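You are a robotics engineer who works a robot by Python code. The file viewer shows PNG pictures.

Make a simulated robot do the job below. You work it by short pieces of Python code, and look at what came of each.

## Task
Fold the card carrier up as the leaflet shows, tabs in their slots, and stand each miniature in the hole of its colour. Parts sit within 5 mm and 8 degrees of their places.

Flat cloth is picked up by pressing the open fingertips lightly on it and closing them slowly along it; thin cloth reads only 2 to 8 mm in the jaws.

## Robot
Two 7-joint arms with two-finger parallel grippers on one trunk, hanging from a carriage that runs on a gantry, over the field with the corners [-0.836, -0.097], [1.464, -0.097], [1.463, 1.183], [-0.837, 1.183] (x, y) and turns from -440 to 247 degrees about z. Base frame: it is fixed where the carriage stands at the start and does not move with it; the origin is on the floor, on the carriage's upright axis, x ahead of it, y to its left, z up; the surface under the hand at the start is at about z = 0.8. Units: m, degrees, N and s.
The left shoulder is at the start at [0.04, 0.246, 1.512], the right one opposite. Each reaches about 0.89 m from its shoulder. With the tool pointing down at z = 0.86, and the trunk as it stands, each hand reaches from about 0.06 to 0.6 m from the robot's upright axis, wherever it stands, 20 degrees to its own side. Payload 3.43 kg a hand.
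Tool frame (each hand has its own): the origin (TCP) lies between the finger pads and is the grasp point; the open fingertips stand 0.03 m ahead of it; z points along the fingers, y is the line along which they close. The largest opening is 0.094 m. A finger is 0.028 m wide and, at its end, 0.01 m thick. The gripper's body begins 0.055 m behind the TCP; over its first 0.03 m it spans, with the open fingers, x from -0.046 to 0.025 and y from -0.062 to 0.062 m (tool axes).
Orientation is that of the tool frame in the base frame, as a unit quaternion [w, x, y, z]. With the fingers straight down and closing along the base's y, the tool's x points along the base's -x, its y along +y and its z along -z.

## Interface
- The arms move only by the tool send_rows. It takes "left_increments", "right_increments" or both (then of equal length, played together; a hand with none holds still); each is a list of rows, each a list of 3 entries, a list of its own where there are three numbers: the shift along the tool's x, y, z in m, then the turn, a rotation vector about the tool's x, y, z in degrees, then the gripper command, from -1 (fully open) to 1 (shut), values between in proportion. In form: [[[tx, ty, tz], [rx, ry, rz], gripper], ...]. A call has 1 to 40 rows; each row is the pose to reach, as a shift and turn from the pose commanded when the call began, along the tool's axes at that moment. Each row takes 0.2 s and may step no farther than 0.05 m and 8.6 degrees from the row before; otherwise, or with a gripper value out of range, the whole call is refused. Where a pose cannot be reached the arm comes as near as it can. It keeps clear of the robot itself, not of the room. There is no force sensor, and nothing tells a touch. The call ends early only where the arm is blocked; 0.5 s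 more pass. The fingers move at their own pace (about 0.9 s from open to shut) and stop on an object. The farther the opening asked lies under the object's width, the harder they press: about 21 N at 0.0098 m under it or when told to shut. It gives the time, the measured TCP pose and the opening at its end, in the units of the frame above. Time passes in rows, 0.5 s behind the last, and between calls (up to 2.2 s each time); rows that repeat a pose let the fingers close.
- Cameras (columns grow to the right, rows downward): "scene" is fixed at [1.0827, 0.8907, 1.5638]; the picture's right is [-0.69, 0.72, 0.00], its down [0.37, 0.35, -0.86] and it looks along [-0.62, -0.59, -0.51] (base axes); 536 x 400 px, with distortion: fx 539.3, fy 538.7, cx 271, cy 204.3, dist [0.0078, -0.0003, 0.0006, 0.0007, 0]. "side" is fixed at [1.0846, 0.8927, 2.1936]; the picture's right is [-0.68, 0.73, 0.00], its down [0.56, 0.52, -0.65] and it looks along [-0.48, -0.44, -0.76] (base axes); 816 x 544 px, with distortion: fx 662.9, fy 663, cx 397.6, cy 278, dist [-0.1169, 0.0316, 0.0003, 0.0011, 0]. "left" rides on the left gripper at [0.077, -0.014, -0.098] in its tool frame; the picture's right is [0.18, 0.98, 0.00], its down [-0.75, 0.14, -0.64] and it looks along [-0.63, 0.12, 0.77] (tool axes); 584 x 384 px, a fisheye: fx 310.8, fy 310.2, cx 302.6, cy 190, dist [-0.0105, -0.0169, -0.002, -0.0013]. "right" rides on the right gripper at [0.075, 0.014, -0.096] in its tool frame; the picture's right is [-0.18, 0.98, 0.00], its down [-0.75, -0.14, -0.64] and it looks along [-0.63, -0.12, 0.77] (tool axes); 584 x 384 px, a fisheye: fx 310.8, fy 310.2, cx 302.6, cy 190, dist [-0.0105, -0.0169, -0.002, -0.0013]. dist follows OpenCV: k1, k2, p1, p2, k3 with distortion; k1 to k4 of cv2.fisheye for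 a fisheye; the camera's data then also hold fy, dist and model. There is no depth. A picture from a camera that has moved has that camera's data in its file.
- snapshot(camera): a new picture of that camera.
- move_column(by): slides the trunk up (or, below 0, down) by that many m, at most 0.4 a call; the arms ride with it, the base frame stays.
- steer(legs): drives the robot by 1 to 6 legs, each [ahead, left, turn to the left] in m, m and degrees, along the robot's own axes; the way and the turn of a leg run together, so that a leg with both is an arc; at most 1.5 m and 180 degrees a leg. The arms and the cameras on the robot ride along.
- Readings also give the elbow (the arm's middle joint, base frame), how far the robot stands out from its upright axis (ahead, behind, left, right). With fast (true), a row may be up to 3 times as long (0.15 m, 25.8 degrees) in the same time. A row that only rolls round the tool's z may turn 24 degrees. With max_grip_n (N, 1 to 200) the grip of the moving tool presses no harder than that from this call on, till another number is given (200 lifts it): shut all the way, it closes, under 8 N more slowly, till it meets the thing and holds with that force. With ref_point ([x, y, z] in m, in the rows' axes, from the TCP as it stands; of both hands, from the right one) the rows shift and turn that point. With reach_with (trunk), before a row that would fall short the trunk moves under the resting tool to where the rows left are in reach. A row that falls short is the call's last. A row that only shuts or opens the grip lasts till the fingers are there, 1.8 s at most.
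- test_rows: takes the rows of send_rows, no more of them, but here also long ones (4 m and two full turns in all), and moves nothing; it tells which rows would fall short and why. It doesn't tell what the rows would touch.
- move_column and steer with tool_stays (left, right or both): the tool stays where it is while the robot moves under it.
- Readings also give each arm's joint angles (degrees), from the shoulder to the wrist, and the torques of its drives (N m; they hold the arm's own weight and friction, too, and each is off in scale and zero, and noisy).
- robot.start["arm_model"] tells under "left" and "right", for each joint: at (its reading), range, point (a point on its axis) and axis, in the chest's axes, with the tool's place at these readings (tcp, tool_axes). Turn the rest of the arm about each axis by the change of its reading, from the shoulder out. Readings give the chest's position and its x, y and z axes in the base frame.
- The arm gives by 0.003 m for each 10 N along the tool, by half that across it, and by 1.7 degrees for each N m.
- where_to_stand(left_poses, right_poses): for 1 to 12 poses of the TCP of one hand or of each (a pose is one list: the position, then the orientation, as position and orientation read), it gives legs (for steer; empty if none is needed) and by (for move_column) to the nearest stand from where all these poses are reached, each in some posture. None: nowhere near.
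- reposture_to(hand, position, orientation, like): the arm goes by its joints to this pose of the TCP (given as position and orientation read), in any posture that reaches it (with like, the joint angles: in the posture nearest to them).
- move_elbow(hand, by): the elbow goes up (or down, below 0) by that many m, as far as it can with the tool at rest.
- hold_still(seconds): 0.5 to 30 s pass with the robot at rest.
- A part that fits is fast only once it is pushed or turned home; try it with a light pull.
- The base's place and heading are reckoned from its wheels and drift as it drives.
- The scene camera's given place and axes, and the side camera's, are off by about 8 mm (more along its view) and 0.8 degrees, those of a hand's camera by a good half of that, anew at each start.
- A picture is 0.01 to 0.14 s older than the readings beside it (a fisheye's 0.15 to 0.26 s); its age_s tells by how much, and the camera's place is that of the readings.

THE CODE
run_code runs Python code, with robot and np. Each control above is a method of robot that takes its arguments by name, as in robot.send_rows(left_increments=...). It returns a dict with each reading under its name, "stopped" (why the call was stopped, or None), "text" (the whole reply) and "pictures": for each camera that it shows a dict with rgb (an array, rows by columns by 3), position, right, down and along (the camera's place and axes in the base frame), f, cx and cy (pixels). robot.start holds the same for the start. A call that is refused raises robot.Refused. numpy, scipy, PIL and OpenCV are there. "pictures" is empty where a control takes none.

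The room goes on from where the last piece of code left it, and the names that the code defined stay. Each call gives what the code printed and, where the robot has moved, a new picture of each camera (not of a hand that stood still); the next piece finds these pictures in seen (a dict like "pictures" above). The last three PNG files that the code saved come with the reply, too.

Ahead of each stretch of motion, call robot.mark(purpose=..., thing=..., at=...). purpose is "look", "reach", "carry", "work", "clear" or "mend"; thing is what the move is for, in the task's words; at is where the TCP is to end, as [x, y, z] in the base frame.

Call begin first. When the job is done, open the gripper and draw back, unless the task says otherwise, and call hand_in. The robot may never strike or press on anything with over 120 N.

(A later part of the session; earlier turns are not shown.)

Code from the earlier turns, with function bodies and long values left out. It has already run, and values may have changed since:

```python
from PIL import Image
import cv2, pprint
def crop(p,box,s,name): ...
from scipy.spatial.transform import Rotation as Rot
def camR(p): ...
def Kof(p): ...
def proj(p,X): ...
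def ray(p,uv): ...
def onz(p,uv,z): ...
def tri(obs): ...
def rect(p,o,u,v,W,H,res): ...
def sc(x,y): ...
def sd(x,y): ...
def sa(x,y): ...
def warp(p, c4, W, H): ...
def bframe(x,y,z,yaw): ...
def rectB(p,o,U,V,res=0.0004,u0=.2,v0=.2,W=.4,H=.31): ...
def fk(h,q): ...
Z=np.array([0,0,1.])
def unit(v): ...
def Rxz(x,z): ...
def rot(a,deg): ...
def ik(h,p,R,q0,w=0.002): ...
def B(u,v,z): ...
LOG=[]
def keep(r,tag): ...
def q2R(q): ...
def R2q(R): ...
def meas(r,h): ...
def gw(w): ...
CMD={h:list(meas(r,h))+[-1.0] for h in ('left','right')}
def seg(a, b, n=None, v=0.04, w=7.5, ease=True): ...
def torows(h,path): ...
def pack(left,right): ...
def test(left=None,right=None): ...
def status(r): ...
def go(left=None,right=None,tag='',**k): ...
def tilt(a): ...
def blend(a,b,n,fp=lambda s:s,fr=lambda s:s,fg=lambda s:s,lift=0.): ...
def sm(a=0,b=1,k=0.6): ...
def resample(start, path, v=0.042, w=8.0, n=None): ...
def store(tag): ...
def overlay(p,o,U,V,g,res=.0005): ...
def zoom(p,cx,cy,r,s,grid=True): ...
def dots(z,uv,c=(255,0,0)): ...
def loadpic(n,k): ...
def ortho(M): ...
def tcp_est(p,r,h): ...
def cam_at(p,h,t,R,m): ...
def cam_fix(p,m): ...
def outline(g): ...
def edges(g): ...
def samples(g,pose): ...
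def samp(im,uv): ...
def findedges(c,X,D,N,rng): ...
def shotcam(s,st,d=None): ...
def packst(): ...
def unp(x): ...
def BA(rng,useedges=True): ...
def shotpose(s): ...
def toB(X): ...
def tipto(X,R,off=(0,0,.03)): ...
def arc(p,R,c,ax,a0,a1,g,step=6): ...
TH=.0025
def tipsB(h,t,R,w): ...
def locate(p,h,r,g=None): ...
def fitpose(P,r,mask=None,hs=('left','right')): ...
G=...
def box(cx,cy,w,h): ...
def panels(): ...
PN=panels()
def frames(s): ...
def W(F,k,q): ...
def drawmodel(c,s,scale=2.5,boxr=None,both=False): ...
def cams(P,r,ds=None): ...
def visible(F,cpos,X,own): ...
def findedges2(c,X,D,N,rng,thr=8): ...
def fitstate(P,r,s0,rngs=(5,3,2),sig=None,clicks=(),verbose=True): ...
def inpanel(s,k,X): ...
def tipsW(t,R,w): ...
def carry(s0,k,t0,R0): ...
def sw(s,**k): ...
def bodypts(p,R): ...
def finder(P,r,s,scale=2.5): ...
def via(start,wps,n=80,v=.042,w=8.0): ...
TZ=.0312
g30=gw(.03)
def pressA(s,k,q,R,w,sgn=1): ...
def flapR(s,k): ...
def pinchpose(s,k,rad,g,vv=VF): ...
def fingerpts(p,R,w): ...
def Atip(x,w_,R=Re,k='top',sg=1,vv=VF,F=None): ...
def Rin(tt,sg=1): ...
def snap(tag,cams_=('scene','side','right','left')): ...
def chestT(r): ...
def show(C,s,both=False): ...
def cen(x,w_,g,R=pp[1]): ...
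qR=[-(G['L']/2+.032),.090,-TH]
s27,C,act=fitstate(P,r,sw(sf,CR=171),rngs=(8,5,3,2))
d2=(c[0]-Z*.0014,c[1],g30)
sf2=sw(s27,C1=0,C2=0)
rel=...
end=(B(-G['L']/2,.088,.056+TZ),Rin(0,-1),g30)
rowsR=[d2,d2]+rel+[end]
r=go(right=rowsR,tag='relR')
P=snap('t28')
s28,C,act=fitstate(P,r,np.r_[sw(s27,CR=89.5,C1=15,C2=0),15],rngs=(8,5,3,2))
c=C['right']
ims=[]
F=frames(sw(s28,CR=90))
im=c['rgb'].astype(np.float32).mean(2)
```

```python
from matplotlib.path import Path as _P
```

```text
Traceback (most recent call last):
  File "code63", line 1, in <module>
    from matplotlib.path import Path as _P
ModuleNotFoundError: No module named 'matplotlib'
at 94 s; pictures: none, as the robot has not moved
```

```python
def _grid(k):
    pl=np.array(PN[k][0]);lo,hi=pl.min(0),pl.max(0)
    g=np.array([(a,b) for a in np.arange(lo[0],hi[0],.004) for b in np.arange(lo[1],hi[1],.004)])
    ins=np.array([cv2.pointPolygonTest((pl*1000).astype(np.float32),(float(a*1000),float(b*1000)),False)>=0 for a,b in g])
    e=np.vstack([np.linspace(a,b,int(np.linalg.norm(b-a)/.003)+2) for a,b in zip(pl,np.roll(pl,-1,0))])
    q=np.vstack([g[ins],e]);return np.c_[q,np.full(len(q),-TH/2)]
GR={k:_grid(k) for k in PN}
def boxes(h,g):
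    w=max((1-g)/2*.094,.0025);cy=-.014 if h=='left' else .014
    b={'tip+':([-.014,w/2,.008],[.014,w/2+.010,TZ]),'tip-':([-.014,-w/2-.010,.008],[.014,-w/2,TZ]),
       'fin+':([-.014,w/2,-.055],[.014,w/2+.02,.008]),'fin-':([-.014,-w/2-.02,-.055],[.014,-w/2,.008]),
       'body':([-.046,-.062,-.13],[.025,.062,-.055]),'cam':([.055,cy-.022,-.135],[.105,cy+.022,-.08])}
    return {k:(np.array(v[0]),np.array(v[1])) for k,v in b.items()}
def bdist(X,h,pose,skip=()):
    q=(X-pose[0])@pose[1];out={}
    for k,(lo,hi) in boxes(h,pose[2]).items():
        if k in skip: continue
        out[k]=np.linalg.norm(np.maximum(np.maximum(lo-q,q-hi),0),axis=1).min()
    return out
def corners(h,pose):
    return np.array([pose[0]+pose[1]@np.array([x,y,z]) for lo,hi in boxes(h,pose[2]).values() for x in np.linspace(lo[0],hi[0],4) for y in np.linspace(lo[1],hi[1],4) for z in np.linspace(lo[2],hi[2],4)])
def clear(s,h,pose):
    F=frames(s);best=[]
    for k in PN:
        d=bdist(W(F,k,GR[k]),h,pose);m=min(d,key=d.get);best.append((d[m],k,m))
    best.sort();return ' '.join('%s/%s %.0f'%(k,m,(d-TH/2)*1000) for d,k,m in best[:3])+' | table %.0f'%((corners(h,pose)[:,2].min()-.7997)*1000)
o,U,V=bframe(*s28[:4])
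fL=carry(s28,'endL',*act['left']);dL=CMD['left'][0]-fL(s28)[0];QL=Rot.from_matrix(CMD['left'][1]@fL(s28)[1].T).as_rotvec()
def sst(phi):
    s=s28.copy()
    if phi<16.6: s[9]=16.6-phi
    else:
        t=(phi-16.6)/13.4;s[9]=0;s[4]=16.2+t*8.8;s[5]=.4+t*4.6;s[7]=s28[7]+t*2.2
    return s
g50=gw(.05)
Rh=Rxz(-V,tilt(52));hold=(tipto(B(-.080,-.065,-.0035),Rh,(.0135,0,.03)),Rh,g50)
above=(hold[0]+Z*.022,Rh,g50)
midR=(B(-.112,.0,.108),Rxz(-V,tilt(18)),g50)
rowsR=via(CMD['right'],[midR,above])+[(hold[0]+Z*.007,Rh,g50),hold]
n=len(rowsR);print(n)
phis=np.r_[0,0,0,1.5,5.5,10.5,15.5,20.5,25.5,29,30]
phis=np.r_[phis,[30]*(n-len(phis))]
rowsL=[]
for ph in phis:
    t=ph/30;p,R,g=fL(sst(ph));rowsL.append((p+dL*(1-t)+Z*.0008*t,Rot.from_rotvec(QL*(1-t)).as_matrix()@R,1.))
for ph,a in zip(phis,rowsR): print(ph,np.round(toB(a[0])*1000),clear(sst(ph),'right',a))
s30=sst(30)
pl=rowsL[-1];gO=-1.
Rp=Rxz(U,-Z)
def padpose(v,ztip,u=.0747): return (B(u,v-.047,ztip+TZ),Rp,gO)
l1=(pl[0],pl[1],g30);l2=(pl[0]-pl[1][:,2]*.028,pl[1],g30)
l3=(B(.112,.055,.112+TZ),rot(Z,-35)@Rxz(-V,tilt(12)),gO)
l4=padpose(.129,.108,u=.080);l5=padpose(.126,.026)
rows2=[l1]+via(l1,[l2,l3,l4,l5])
print(len(rows2))
for a in rows2: print(np.round(toB(a[0])*1000),round(a[2],2),clear(s30,'left',a),'||',clear(sw(s30,C1=15,C2=0),'left',a))
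test(left=rowsL+rows2,right=rowsR)
```

```text
10
0.0 [-127.   71.   94.] endR/tip- 26 front/tip+ 43 top/tip+ 62 | table 64
0.0 [-120.   33.  104.] endR/tip- 34 wall/tip+ 71 top/tip+ 74 | table 73
0.0 [-112.    1.  108.] endR/tip- 48 base/tip- 70 wall/tip+ 74 | table 77
1.5 [-105.  -24.  105.] endR/tip- 60 base/tip- 63 wall/tip+ 75 | table 74
5.5 [-98. -46.  97.] base/tip+ 54 endR/tip- 70 wall/tip+ 75 | table 66
10.5 [-90. -64.  82.] base/tip+ 43 wall/tip+ 73 endR/tip- 76 | table 52
15.5 [-83. -77.  61.] base/tip+ 28 wall/tip+ 66 endR/tip- 81 | table 32
20.5 [-80. -80.  48.] base/tip+ 17 wall/tip+ 61 endR/tip- 81 | table 17
25.5 [-80. -80.  33.] base/tip+ 3 wall/tip+ 52 endR/tip- 82 | table 2
29.0 [-80. -80.  26.] base/tip+ -1 wall/tip+ 49 endR/tip- 82 | table -5
17
[128.  46.  90.] 0.36 endL/tip+ 13 front/tip- 25 top/tip- 27 | table 58 || endL/tip- 14 front/tip- 35 top/tip- 40 | table 58
[127.  35. 107.] 0.36 endL/tip+ 14 front/tip- 26 top/tip- 47 | table 75 || endL/tip- 22 front/tip- 47 top/tip- 60 | table 75
[125.  33. 123.] -1.0 front/tip- 31 endL/tip+ 44 top/tip- 63 | table 90 || endL/tip+ 54 front/tip- 58 top/tip- 77 | table 90
[123.  37. 132.] -1.0 front/tip- 35 endL/tip+ 40 top/tip- 70 | table 98 || endL/tip+ 54 front/tip+ 62 top/tip- 86 | table 98
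[120.  42. 138.] -1.0 front/tip+ 33 endL/tip+ 35 top/tip+ 69 | table 104 || endL/tip+ 52 front/tip+ 56 top/tip- 92 | table 104
[116.  49. 142.] -1.0 front/tip+ 28 endL/tip+ 31 top/tip+ 64 | table 109 || endL/tip+ 50 front/tip+ 50 top/tip+ 92 | table 109
[113.  54. 143.] -1.0 front/tip+ 23 endL/tip+ 27 top/tip+ 60 | table 112 || front/tip+ 45 endL/tip+ 45 top/tip+ 88 | table 112
[109.  58. 143.] -1.0 front/tip+ 20 endL/tip+ 24 top/tip+ 57 | table 112 || front/tip+ 41 endL/tip+ 42 top/tip+ 85 | table 112
[105.  63. 143.] -1.0 front/tip+ 19 endL/tip+ 23 top/tip+ 55 | table 112 || front/tip+ 39 endL/tip+ 40 top/tip+ 82 | table 112
[100.  68. 143.] -1.0 front/tip+ 20 endL/tip+ 25 top/tip+ 53 | table 111 || front/tip+ 37 endL/tip+ 38 top/tip+ 80 | table 111
[ 95.  73. 142.] -1.0 front/tip+ 26 endL/tip+ 31 top/tip+ 52 | table 111 || front/tip+ 36 endL/tip+ 38 top/tip+ 79 | table 111
[ 90.  77. 142.] -1.0 front/tip+ 32 endL/tip+ 39 top/tip+ 52 | table 111 || front/tip+ 37 endL/tip+ 41 top/tip+ 78 | table 111
[ 86.  80. 141.] -1.0 front/tip+ 37 endL/tip+ 47 top/tip+ 53 | table 111 || front/tip+ 38 endL/tip+ 46 top/tip+ 78 | table 111
[ 82.  82. 140.] -1.0 front/tip+ 40 endL/tip- 49 top/tip+ 53 | table 111 || front/tip+ 37 endL/tip+ 52 top/tip+ 77 | table 111
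[ 78.  81. 118.] -1.0 front/tip+ 29 top/tip+ 33 endL/tip- 39 | table 90 || front/tip+ 21 endL/tip+ 45 top/tip+ 55 | table 90
[76. 80. 78.] -1.0 front/tip+ 16 top/tip+ 16 wall/tip- 28 | table 49 || front/tip+ 9 top/tip+ 15 wall/tip- 36 | table 49
[75. 79. 57.] -1.0 wall/tip- 10 top/tip- 11 front/body 13 | table 29 || front/tip+ 4 top/tip+ 4 wall/tip- 17 | table 29
every row is in reach
at 94 s; pictures: scene, side
```

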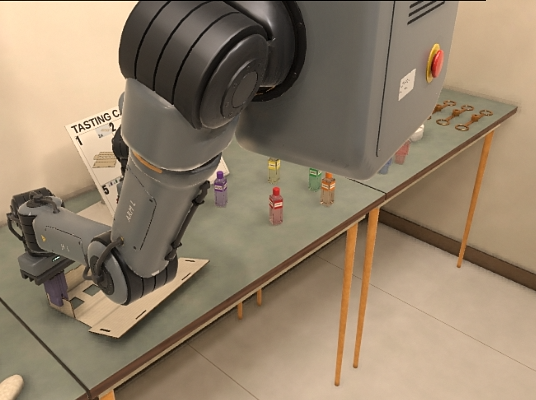

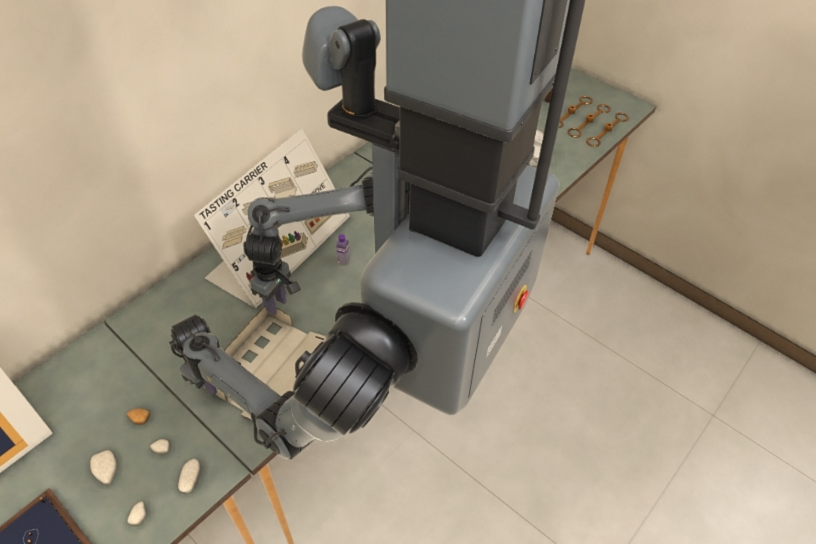

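```python
for tl in(44,48,52):
    Rh=Rxz(-V,tilt(tl));hp=(tipto(B(-.080,-.065,-.0035),Rh,(.0135,0,.03)),Rh,g50)
    print('tilt',tl,'cam corner y',np.round(corners('right',hp)[np.argmin(corners('right',hp)[:,2])],4))
    for c1,c2 in[(70,20),(80,32),(84,46),(92,40),(85,52),(85,58)]:
        s=sw(s30,C1=c1,C2=c2);F=frames(s);out=[]
        for k in('front','endR','top'):
            d=bdist(W(F,k,GR[k]),'right',hp);m=min(d,key=d.get);out.append('%s/%s %.0f'%(k,m,d[m]*1000-1))
        print('  ',c1,c2,out)
print([ (l['tag'],l['r']['right_joint angles'],l['r']['right_joint torques']) for l in LOG if l.get('tag') in('raise3','press3c')])
print([ (l['tag'],np.round(l['r']['right_position'],4)) for l in LOG if l.get('tag') in('raise3','press3c')])
```

```text
tilt 44 cam corner y [0.5579 0.1242 0.7977]
   70 20 ['front/body 54', 'endR/fin- 35', 'top/tip+ 64']
   80 32 ['front/body 15', 'endR/body 20', 'top/tip- 58']
   84 46 ['front/fin+ 13', 'endR/fin- 11', 'top/body 34']
   92 40 ['front/fin+ 6', 'endR/fin- 7', 'top/body 25']
   85 52 ['front/fin+ 3', 'endR/fin- 7', 'top/body 26']
   85 58 ['front/fin+ -1', 'endR/fin- 5', 'top/body 21']
tilt 48 cam corner y [0.558  0.1242 0.7977]
   70 20 ['front/body 61', 'endR/tip- 36', 'top/tip+ 65']
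   80 32 ['front/body 22', 'endR/tip- 23', 'top/tip- 59']
   84 46 ['front/fin+ 18', 'endR/fin- 13', 'top/body 41']
   92 40 ['front/fin+ 11', 'endR/fin- 8', 'top/body 33']
   85 52 ['front/fin+ 7', 'endR/fin- 9', 'top/body 33']
   85 58 ['front/fin+ 0', 'endR/fin- 5', 'top/body 28']
tilt 52 cam corner y [0.4968 0.2582 0.7945]
   70 20 ['front/body 68', 'endR/tip- 37', 'top/tip+ 66']
   80 32 ['front/body 29', 'endR/tip- 23', 'top/tip+ 60']
   84 46 ['front/body 22', 'endR/fin- 15', 'top/body 48']
   92 40 ['front/fin+ 16', 'endR/fin- 10', 'top/body 40']
   85 52 ['front/fin+ 12', 'endR/fin- 10', 'top/body 40']
   85 58 ['front/fin+ 3', 'endR/fin- 6', 'top/body 35']
[('raise3', [30.3, 20.2, -104.3, 84.9, 38.9, -63.2, 68.8], [8.53, 0.35, 2.16, 4.17, 0.03, -0.09, 0.08]), ('press3c', [30.3, 20.2, -104.4, 85.1, 38.9, -63.4, 68.7], [8.64, 0.18, 2.88, 3.6, 0.07, 0.19, 0.12])]
[('raise3', array([0.4625, 0.1437, 0.8348])), ('press3c', array([0.4632, 0.1435, 0.8344]))]
at 94 s; pictures: none, as the robot has not moved
```

```python
Rh=Rxz(-V,tilt(50));hold=(tipto(B(-.078,-.065,-.003),Rh,(.0135,0,.03)),Rh,g50)
above=(hold[0]+Z*.022,Rh,g50)
rowsR=via(CMD['right'],[midR,above])+[(hold[0]+Z*.007,Rh,g50),hold]
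phis=np.r_[0,0,1.5,5.5,10.5,15.5,20.5,25.5,29,30];phis=np.r_[phis,[30]*(len(rowsR)-len(phis))]
rowsL=[]
for ph in phis:
    t=ph/30;p,R,g=fL(sst(ph));rowsL.append((p+dL*(1-t)+Z*.0008*t,Rot.from_rotvec(QL*(1-t)).as_matrix()@R,1.))
for ph,a in zip(phis,rowsR): print(ph,clear(sst(ph),'right',a))
robot.mark(purpose='reach',thing='base of the card carrier',at=hold[0].tolist())
r=go(left=rowsL,right=rowsR,tag='hold2')
l2=(pl[0]-pl[1][:,2]*.028,rot(Z,-8)@pl[1],g30)
l3=(B(.116,.052,.108+TZ),rot(Z,-35)@Rxz(-V,tilt(12)),gO)
l4=padpose(.130,.102,u=.080);l5=padpose(.127,.026)
rows2=[l1]+via(l1,[l2,l3,l4,l5])
print(len(rows2),[clear(s30,'left',a).split('|')[0].split()[:2] for a in rows2])
if r['stopped'] is None:
    robot.mark(purpose='reach',thing='top of the card carrier',at=l5[0].tolist())
    r=go(left=rows2,tag='behind')
P=snap('t29')
s29,C,act=fitstate(P,r,s30[:9],rngs=(12,8,5,3,2))
show(C,s29)
```

```text
0.0 endR/tip- 26 front/tip+ 42 top/tip+ 62 | table 64
0.0 endR/tip- 34 wall/tip+ 71 top/tip+ 73 | table 73
1.5 endR/tip- 45 base/tip- 71 wall/tip+ 74 | table 77
5.5 endR/tip- 54 base/tip+ 66 wall/tip+ 75 | table 74
10.5 base/tip+ 59 endR/tip- 62 wall/tip+ 74 | table 66
15.5 base/tip- 49 endR/tip- 68 wall/tip+ 72 | table 52
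20.5 base/tip+ 30 wall/tip+ 65 endR/tip- 75 | table 33
25.5 base/tip+ 18 wall/tip- 60 endR/tip- 77 | table 21
29.0 base/tip+ 3 wall/tip+ 52 endR/tip- 79 | table 6
30.0 base/tip+ -1 wall/tip+ 49 endR/tip- 81 | table -1
left p [0.76   0.0532 0.8917] err mm [ 1.1  0.2 -0.5] rot [ 0.  -0.1 -0.3] w 0.0025 q [6.9, 16.1, -39.7, 91.1, 9.5, -64.3, 33.1] tq [10.79, -1.29, 2.69, 8.54, 0.38, 0.44, -0.11]
right p [0.5318 0.1325 0.8325] err mm [-0.6 -1.6  3.5] rot [-0.5 -0.1 -0.2] w 0.0497 q [52.7, 13.8, -143.4, 88.1, 38.6, -74.8, 104.9] tq [11.19, 0.32, 2.31, 3.18, 0.19, 0.08, 0.03]
t 96.2 stopped None chest [0.5397, 0.5098, 1.4326]
["left joints allow a turn about the tool's z of: [340.0, -90.0]", "right joints allow a turn about the tool's z of: [180.0, -300.0]"]
16 [['endL/tip+', '13'], ['endL/tip+', '12'], ['front/tip-', '36'], ['front/tip+', '36'], ['front/tip+', '29'], ['front/tip+', '24'], ['front/tip+', '19'], ['front/tip+', '17'], ['front/tip+', '17'], ['front/tip+', '21'], ['front/tip+', '28'], ['front/tip+', '34'], ['front/tip+', '37'], ['front/tip+', '31'], ['front/tip+', '17'], ['wall/tip-', '10']]
left p [0.7162 0.0075 0.8598] err mm [ 2.2 -1.2  0.2] rot [-0.1 -0.  -0.1] w 0.0941 q [31.0, -1.7, -24.5, 49.2, -44.2, -73.9, -25.3] tq [17.11, -3.03, 1.98, 8.39, -0.09, 0.02, 0.03]
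right p [0.5318 0.1328 0.8324] err mm [-0.6 -1.3  3.4] rot [-0.6 -0.2 -0.1] w 0.0497 q [52.8, 13.8, -143.5, 88.1, 38.7, -74.9, 104.9] tq [10.57, 1.62, 2.23, 2.88, 0.15, 0.17, -0.04]
t 100.4 stopped None chest [0.5397, 0.5098, 1.4324]
["left joints allow a turn about the tool's z of: [240.0, -140.0]"]
state [ 0.6251  0.0729  0.8023 11.4703 15.9966 -0.3378 90.3139 89.4584 89.1314]
sd    [0.0002 0.0002 0.0002 0.0742 0.2642 0.3914 0.5543 0.1776 0.4613]
{'left:base': (78, 0.09), 'left:wall': (11, 0.12), 'left:top': (69, 0.18), 'left:endL': (27, 0.09), 'right:base': (130, 0.11), 'right:wall': (11, 0.05), 'right:top': (94, 0.13), 'right:front': (3, 0.85), 'right:endL': (6, 0.04), 'right:endR': (19, 0.18), 'scene:base': (122, 0.06), 'scene:wall': (22, 0.11), 'scene:top': (57, 0.07), 'scene:front': (11, 0.51), 'scene:endL': (35, 0.11), 'scene:endR': (20, 0.15), 'side:base': (22, 0.13), 'side:wall': (11, 0.05), 'side:top': (89, 0.09), 'side:front': (43, 0.2), 'side:endL': (35, 0.16), 'side:endR': (26, 0.13)}
at 100 s; pictures: scene, right, left, side, a.png, b.png
```

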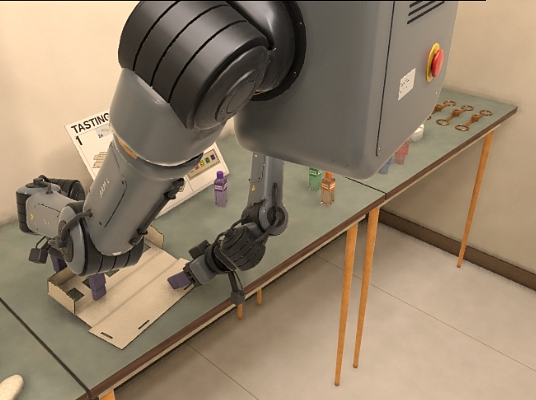

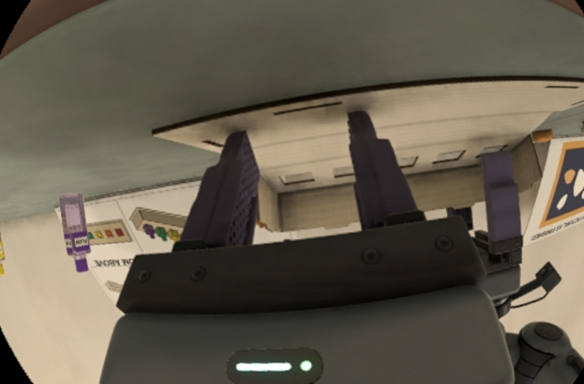

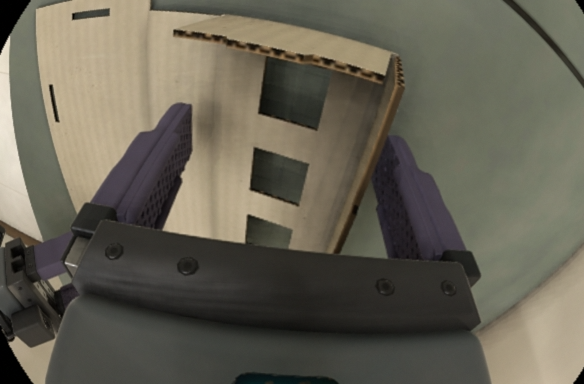

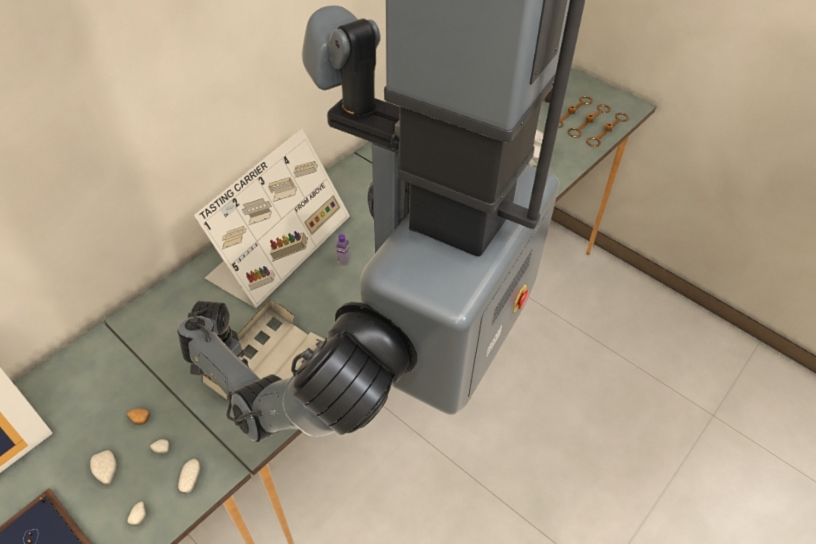

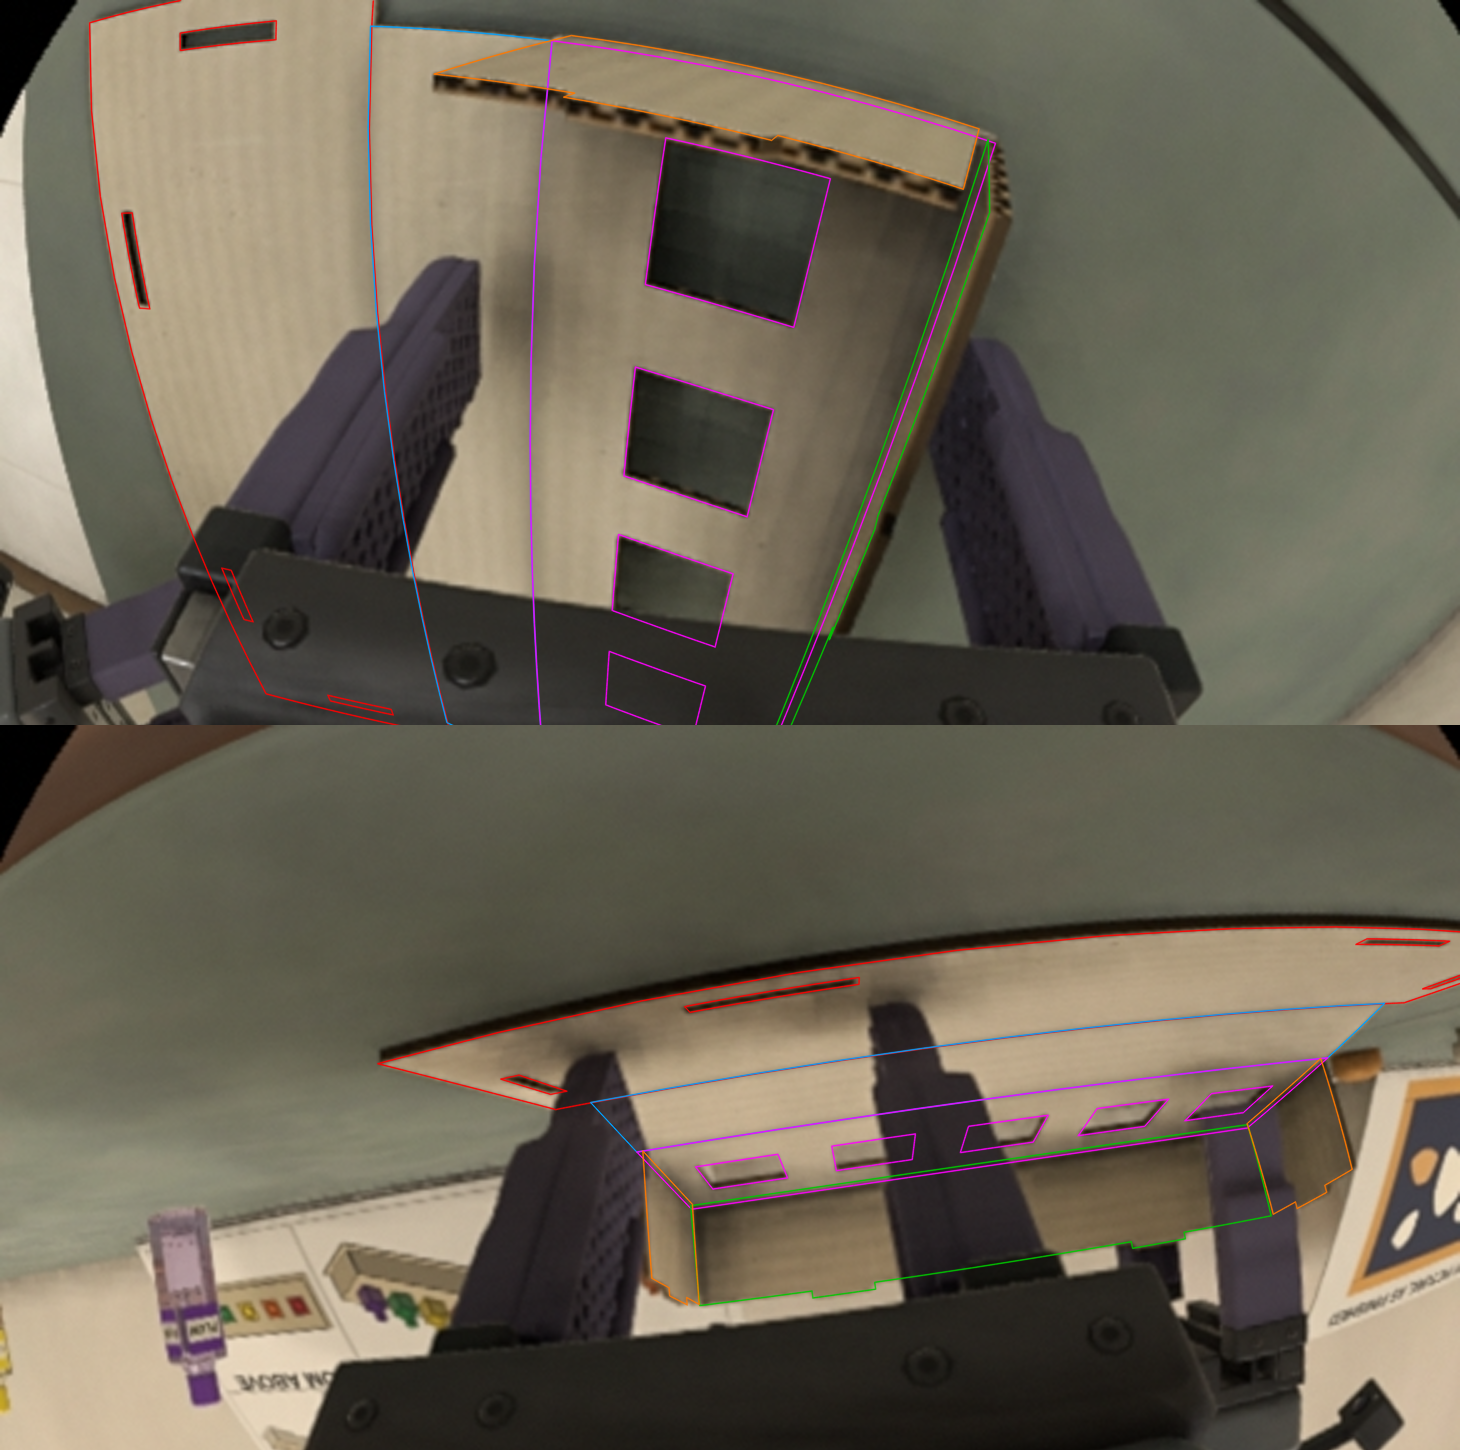

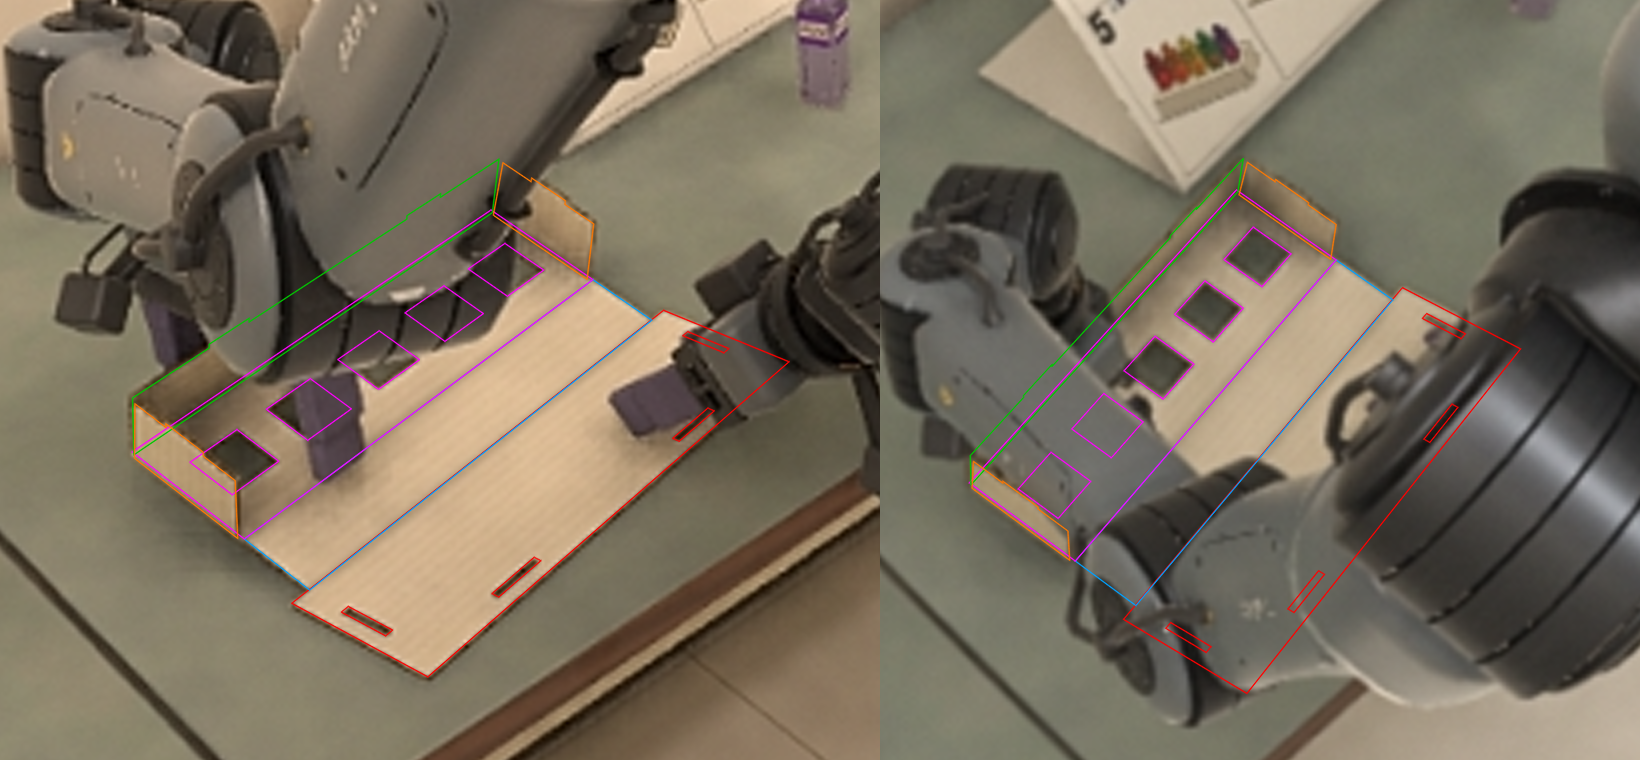

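```python
o,U,V=bframe(*s29[:4]);UP=.0747;Rp=Rxz(U,-Z)
def padR(a): return Rxz(U,tilt(-a))
def cornerpose(s,a,sl):
    R=padR(a);F=frames(s);vv=G['Hw']+G['Wt']
    pts=np.vstack([W(F,'top',[UP,vv,-TH]),W(F,'front',[UP,vv,-TH])])
    X=pts[np.argmax(pts@R[:,1])]
    return (X+R[:,2]*sl-R@np.array([0,.047,TZ]),R,gO)
def tippose(s,d=.066,a=0,dz=0):
    R=padR(a);X=W(frames(s),'top',[UP,G['Hw']+d,-TH])[0];return (X-R@np.array([0,.047,TZ])+Z*dz,R,gO)
ph1=[(13.2,-.3,16,.0225),(16.5,0,16,.021),(21,1.5,16,.019),(27,4,14,.017),(35,7,11,.0158),(43,11.5,7,.015),(50,16,3,.0145),(57,21,0,.0142),(64,26,0,.014)]
ph2=[(70,30),(76,35),(80,41),(82,46),(82.3,48)]
pre=cornerpose(sw(s29,C1=13.2),12,.0205);pre=(pre[0]+V*.003,pre[1],gO)
pre0=seg(CMD['left'],pre,n=2,ease=False)[0]
rowsL=[pre0,pre]+[cornerpose(sw(s29,C1=a,C2=b),c,d) for a,b,c,d in ph1]+[tippose(sw(s29,C1=a,C2=b)) for a,b in ph2]
sts=[s29,s29,s29]+[sw(s29,C1=a,C2=b) for a,b,c,d in ph1[1:]]+[sw(s29,C1=a,C2=b) for a,b in ph2]
for s,a in zip(sts,rowsL):
    print(np.round(s[4:6]),np.round(toB(a[0]+a[1]@np.array([0,.047,TZ]))*1000,1),clear(s,'left',a),'| hands %.0f'%(1000*min(bdist(corners('right',CMD['right']),'left',a).values())))
test(left=rowsL)
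print('left offset',np.round((act['left'][0]-CMD['left'][0])@np.array([U,V,Z]).T*1000,1))
```

```text
[16. -0.] [ 74.5 124.9  16.4] top/tip+ 5 front/tip+ 5 wall/tip- 17 | table 18 | hands 123
[16. -0.] [ 74.7 121.8   7.1] top/fin+ 6 front/fin+ 6 wall/tip- 17 | table 8 | hands 124
[16. -0.] [ 74.7 116.8   5.5] top/fin+ 3 front/fin+ 3 wall/tip- 23 | table 5 | hands 123
[16.  0.] [ 74.7 115.3  14.4] top/tip+ -0 front/tip+ -0 wall/tip- 32 | table 14 | hands 123
[21.  2.] [ 74.7 111.8  27.7] front/tip+ -0 top/tip+ -0 endL/tip+ 40 | table 28 | hands 123
[27.  4.] [ 74.7 105.2  42.8] top/tip+ -0 front/tip+ -0 endL/tip+ 40 | table 43 | hands 120
[35.  7.] [74.7 94.1 61.7] top/tip+ -0 front/tip+ -0 endL/tip+ 40 | table 62 | hands 110
[43. 12.] [74.7 78.6 79. ] front/tip+ -0 top/tip+ -0 endL/tip+ 40 | table 80 | hands 99
[50. 16.] [74.7 61.8 91.3] front/tip+ -0 top/tip+ -0 endL/tip+ 40 | table 93 | hands 90
[57. 21.] [ 74.7  42.4 100.3] top/tip+ -0 front/tip+ -0 endL/tip+ 40 | table 103 | hands 83
[64. 26.] [ 74.7  21.  105.2] top/tip+ -0 front/tip+ -0 endL/tip+ 40 | table 108 | hands 78
[70. 30.] [ 74.7   5.2 106.3] top/tip+ 0 front/tip+ 2 endL/tip+ 40 | table 109 | hands 78
[76. 35.] [ 74.7 -11.6 104.5] top/tip+ 1 front/tip+ 5 endL/tip+ 40 | table 107 | hands 70
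[80. 41.] [ 74.7 -25.1 100.3] top/tip+ 1 front/tip+ 7 endL/tip+ 40 | table 103 | hands 63
[82. 46.] [ 74.7 -33.4  96.1] top/tip+ 1 front/tip+ 8 endL/tip+ 40 | table 99 | hands 59
[82. 48.] [ 74.7 -35.7  94.5] top/tip+ 1 front/tip+ 9 endL/tip+ 40 | table 97 | hands 58
every row is in reach
left offset [2.  2.1 0.4]
at 100 s; pictures: scene, side
```

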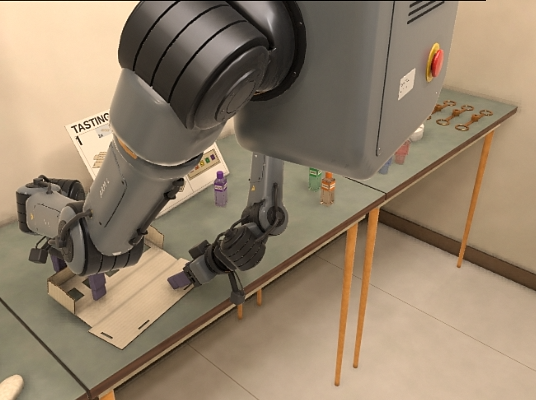

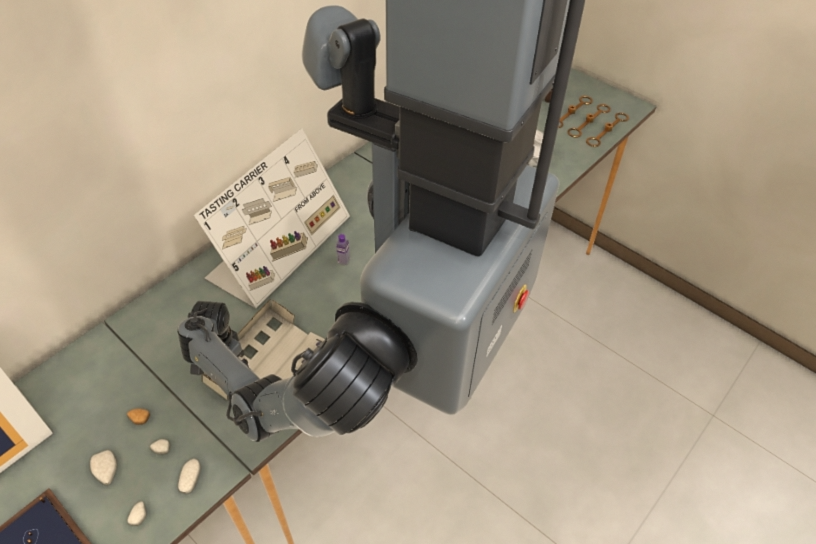

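```python
robot.mark(purpose='work',thing='top of the card carrier',at=rowsL[-1][0].tolist())
r=go(left=rowsL,tag='swing1')
P=snap('t30')
s0=sw(s29,C1=82.3,C2=48)
C=cams(P,r);show(C,s0)
```

```text
left p [0.6824 0.1681 0.9279] err mm [ 0.5 -0.7 -0.1] rot [ 0.  -0.1  0. ] w 0.0939 q [-4.7, -1.3, -22.4, 102.8, -18.9, -99.4, -49.4] tq [6.96, -4.6, -0.67, 8.23, -0.02, -0.13, -0.03]
right p [0.5318 0.1327 0.8324] err mm [-0.6 -1.4  3.4] rot [-0.6 -0.2 -0.1] w 0.0497 q [52.8, 13.8, -143.5, 88.1, 38.7, -74.9, 104.9] tq [11.05, 0.74, 1.98, 3.5, 0.2, 0.1, -0.02]
t 104.8 stopped None chest [0.5398, 0.5098, 1.4322]
["left joints allow a turn about the tool's z of: [100.0, -280.0]"]
at 105 s; pictures: scene, left, side, a.png, b.png
```

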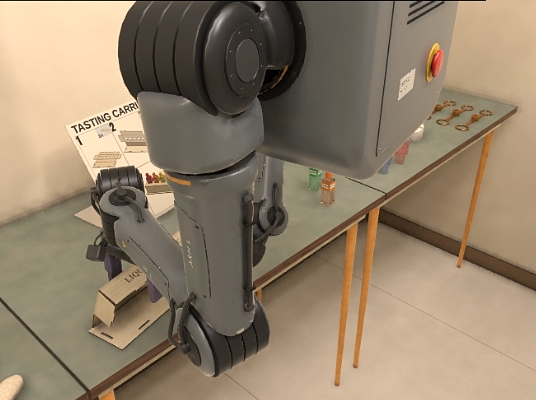

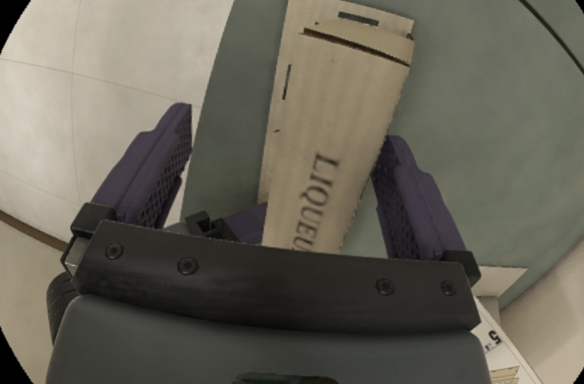

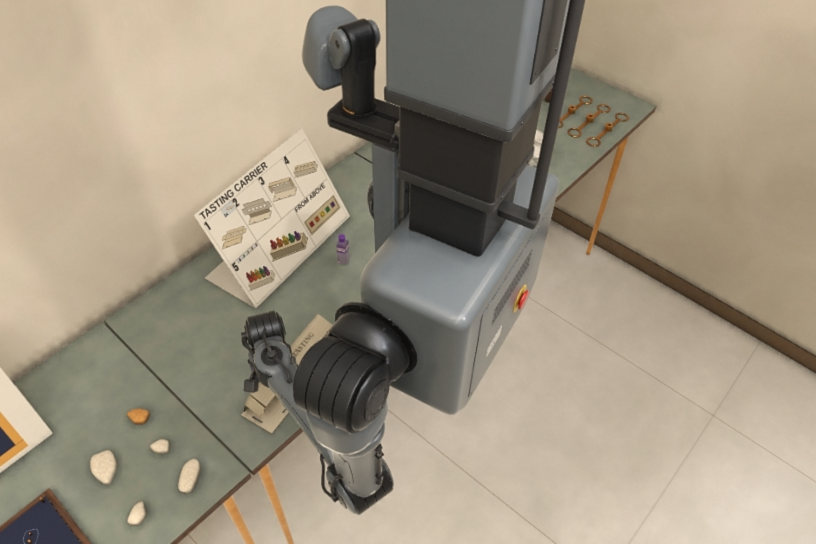

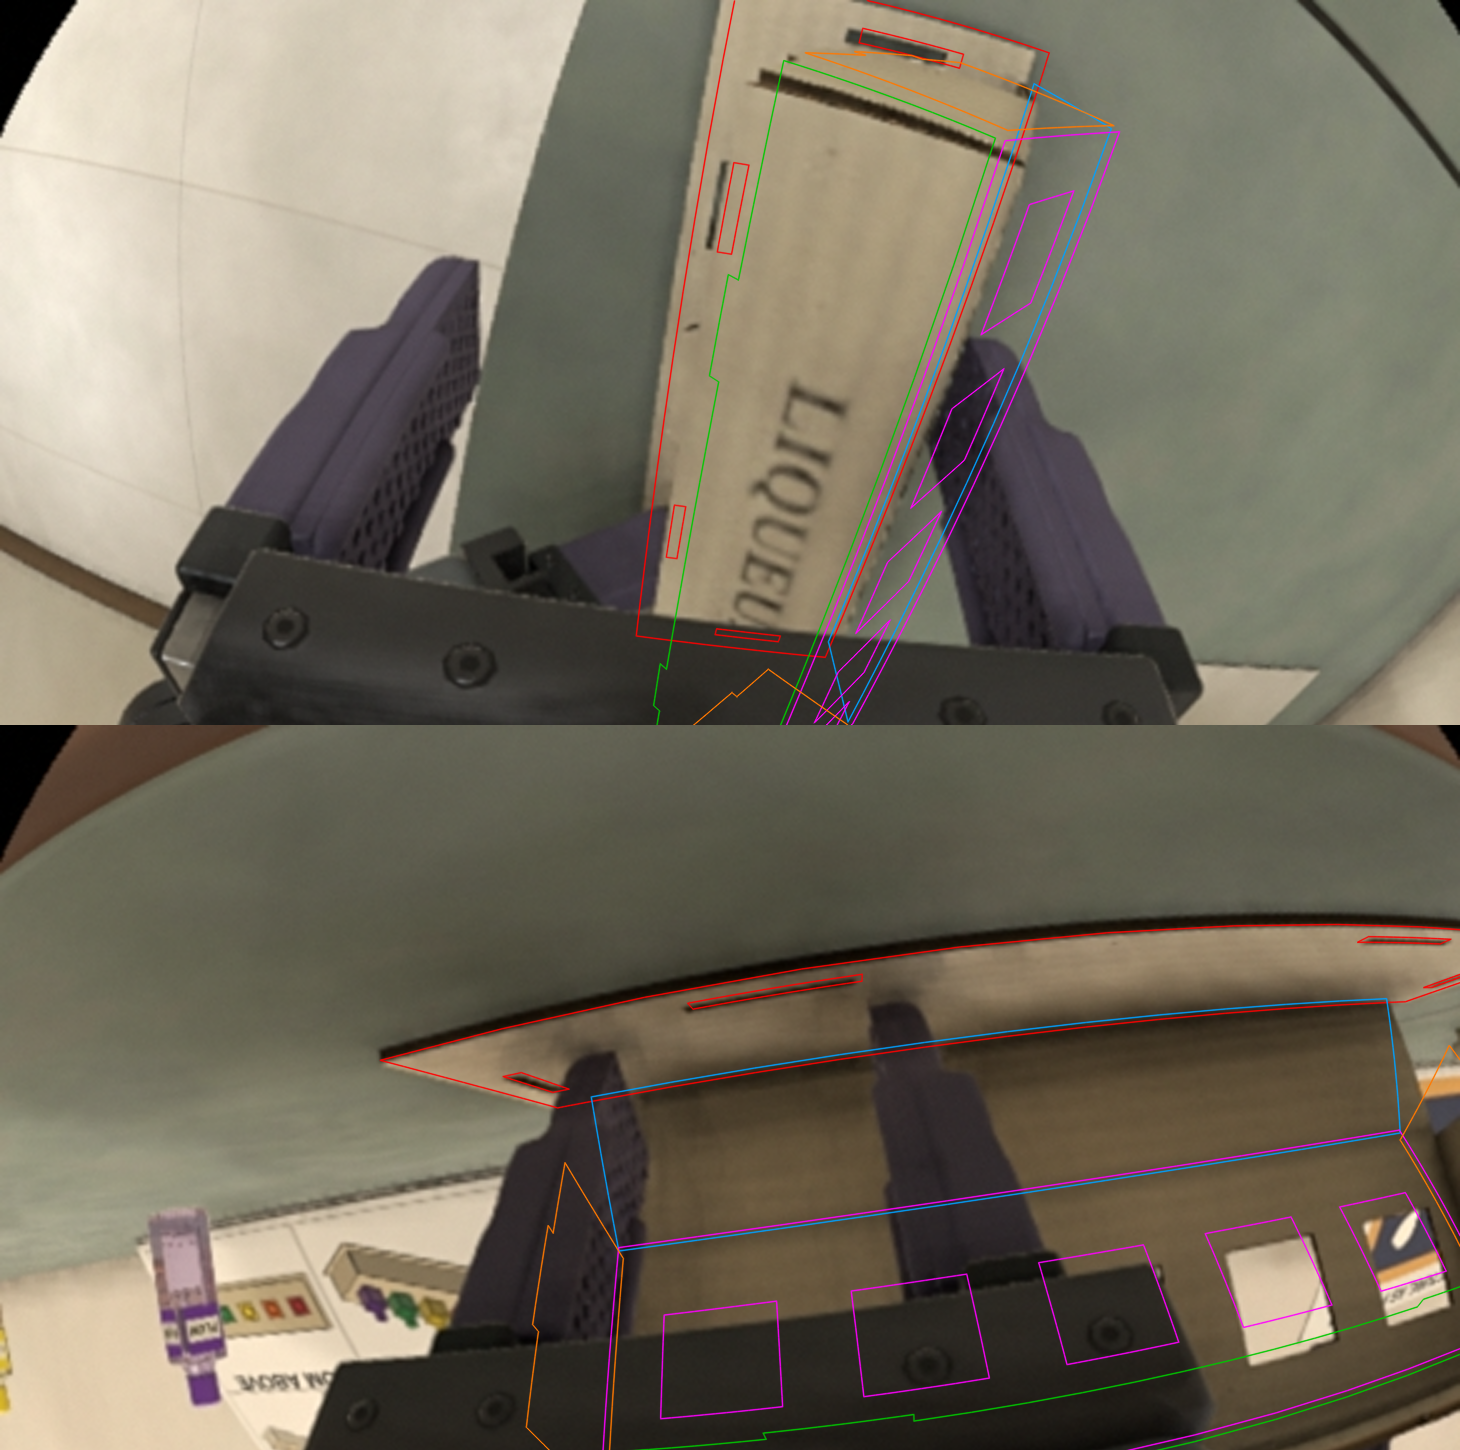

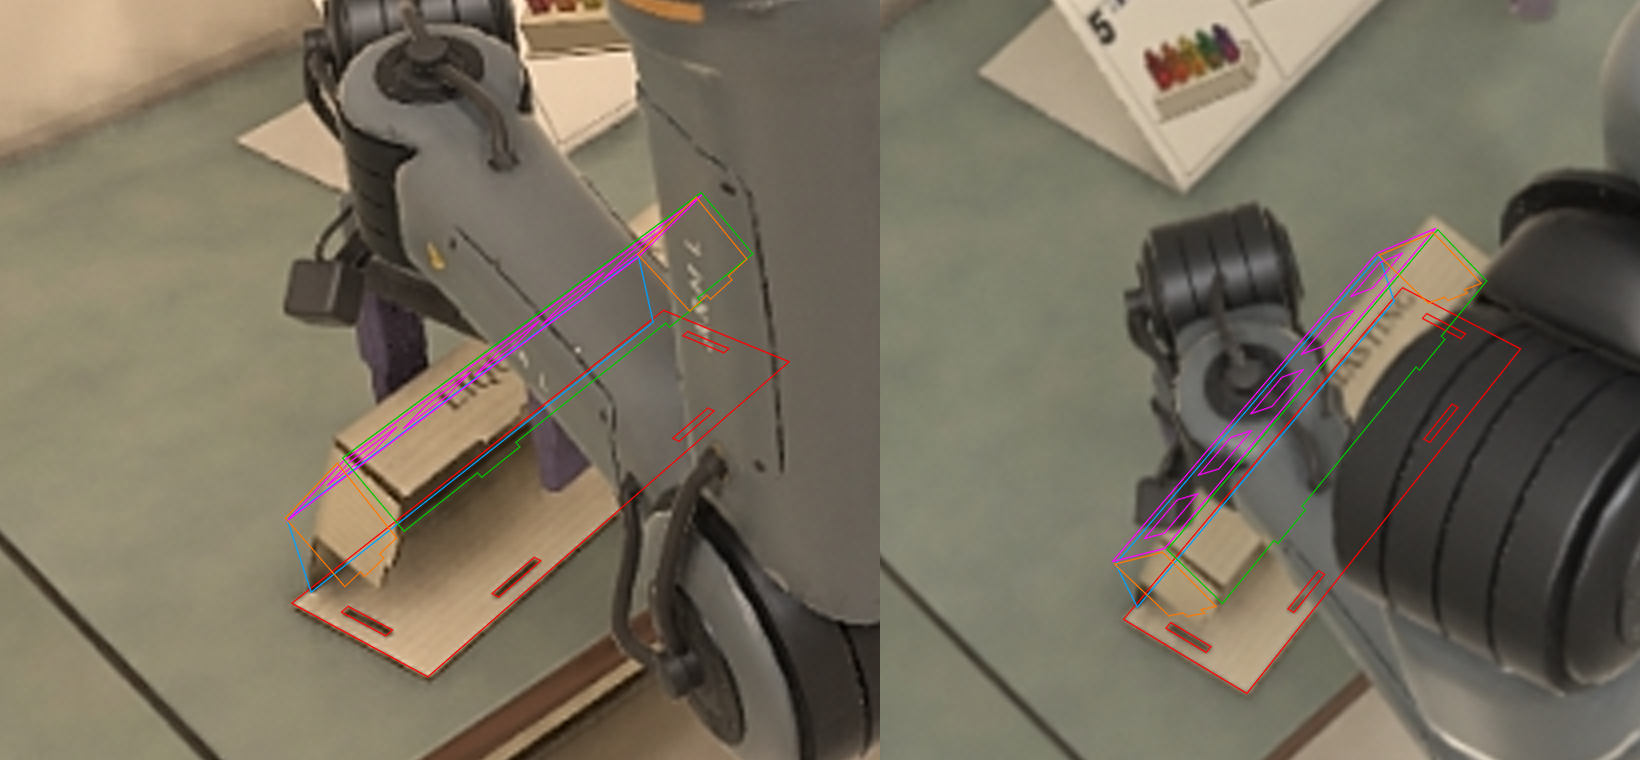

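```python
for c1,c2 in[(100,15),(104,12),(97,20)]:
    s30b,C,act=fitstate(P,r,sw(s29,C1=c1,C2=c2),rngs=(12,8,5,3,2),sig=[.002,.002,.0003,1,15,15,3,3,3])
    for h in act: print(h,np.round((act[h][0]-CMD[h][0])@np.array([U,V,Z]).T*1000,1),np.round(np.degrees(Rot.from_matrix(act[h][1]@CMD[h][1].T).as_rotvec()),2))
show(C,s30b)
p,R=act['left'];print('tip in top frame',np.round(inpanel(s30b,'top',p+R@np.array([0,.047,TZ]))*1000,1))
```

```text
state [  0.625    0.0737   0.8024  11.5031 107.2855   4.9209  88.5608  89.4337  87.2229]
sd    [0.0002 0.0003 0.0002 0.0967 0.7438 1.2187 0.616  0.2878 2.4455]
{'left:base': (80, 0.12), 'left:front': (17, 0.37), 'left:endL': (23, 0.5), 'right:base': (129, 0.12), 'right:top': (29, 0.28), 'right:front': (14, 0.12), 'scene:base': (94, 0.13), 'scene:wall': (6, 0.69), 'scene:front': (29, 0.32), 'scene:endL': (36, 0.08), 'scene:endR': (2, 0.64), 'side:base': (62, 0.14), 'side:wall': (8, 0.89), 'side:front': (37, 0.13), 'side:endL': (26, 0.25), 'side:endR': (25, 1.22)}
left [1.1 2.5 0.3] [-0.26 -0.06  0.12]
right [1.  0.7 3.5] [-0.66 -0.13 -0.15]
state [  0.625    0.0737   0.8024  11.5026 107.3954   4.7377  88.6372  89.4222  87.2019]
sd    [0.0002 0.0003 0.0002 0.0968 0.75   1.2301 0.6191 0.2893 2.4402]
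{'left:base': (80, 0.12), 'left:front': (17, 0.38), 'left:endL': (23, 0.49), 'right:base': (129, 0.13), 'right:top': (29, 0.27), 'right:front': (14, 0.11), 'scene:base': (94, 0.13), 'scene:wall': (6, 0.63), 'scene:front': (29, 0.33), 'scene:endL': (35, 0.08), 'scene:endR': (2, 0.68), 'side:base': (62, 0.14), 'side:wall': (8, 0.87), 'side:front': (37, 0.13), 'side:endL': (26, 0.25), 'side:endR': (25, 1.2)}
left [1.1 2.5 0.3] [-0.26 -0.06  0.12]
right [1.  0.7 3.5] [-0.66 -0.13 -0.15]
state [  0.6249   0.0737   0.8024  11.5199 107.2402   4.6299  91.879   89.1963  86.762 ]
sd    [0.0002 0.0003 0.0002 0.0965 0.5179 0.8167 0.7368 0.2744 2.4328]
{'left:base': (80, 0.11), 'left:wall': (7, 0.18), 'left:front': (17, 0.27), 'left:endL': (23, 0.27), 'right:base': (128, 0.12), 'right:top': (28, 0.35), 'scene:base': (94, 0.14), 'scene:wall': (6, 0.67), 'scene:front': (30, 0.06), 'scene:endL': (36, 0.12), 'scene:endR': (2, 0.75), 'side:base': (61, 0.13), 'side:wall': (8, 0.89), 'side:front': (37, 0.29), 'side:endL': (26, 0.25), 'side:endR': (26, 1.11)}
left [1.1 2.4 0.2] [-0.27 -0.01  0.12]
right [0.8 0.6 3.6] [-0.64 -0.13 -0.13]
tip in top frame [ 76.  101.2  -3.5]
at 105 s; pictures: a.png, b.png
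```

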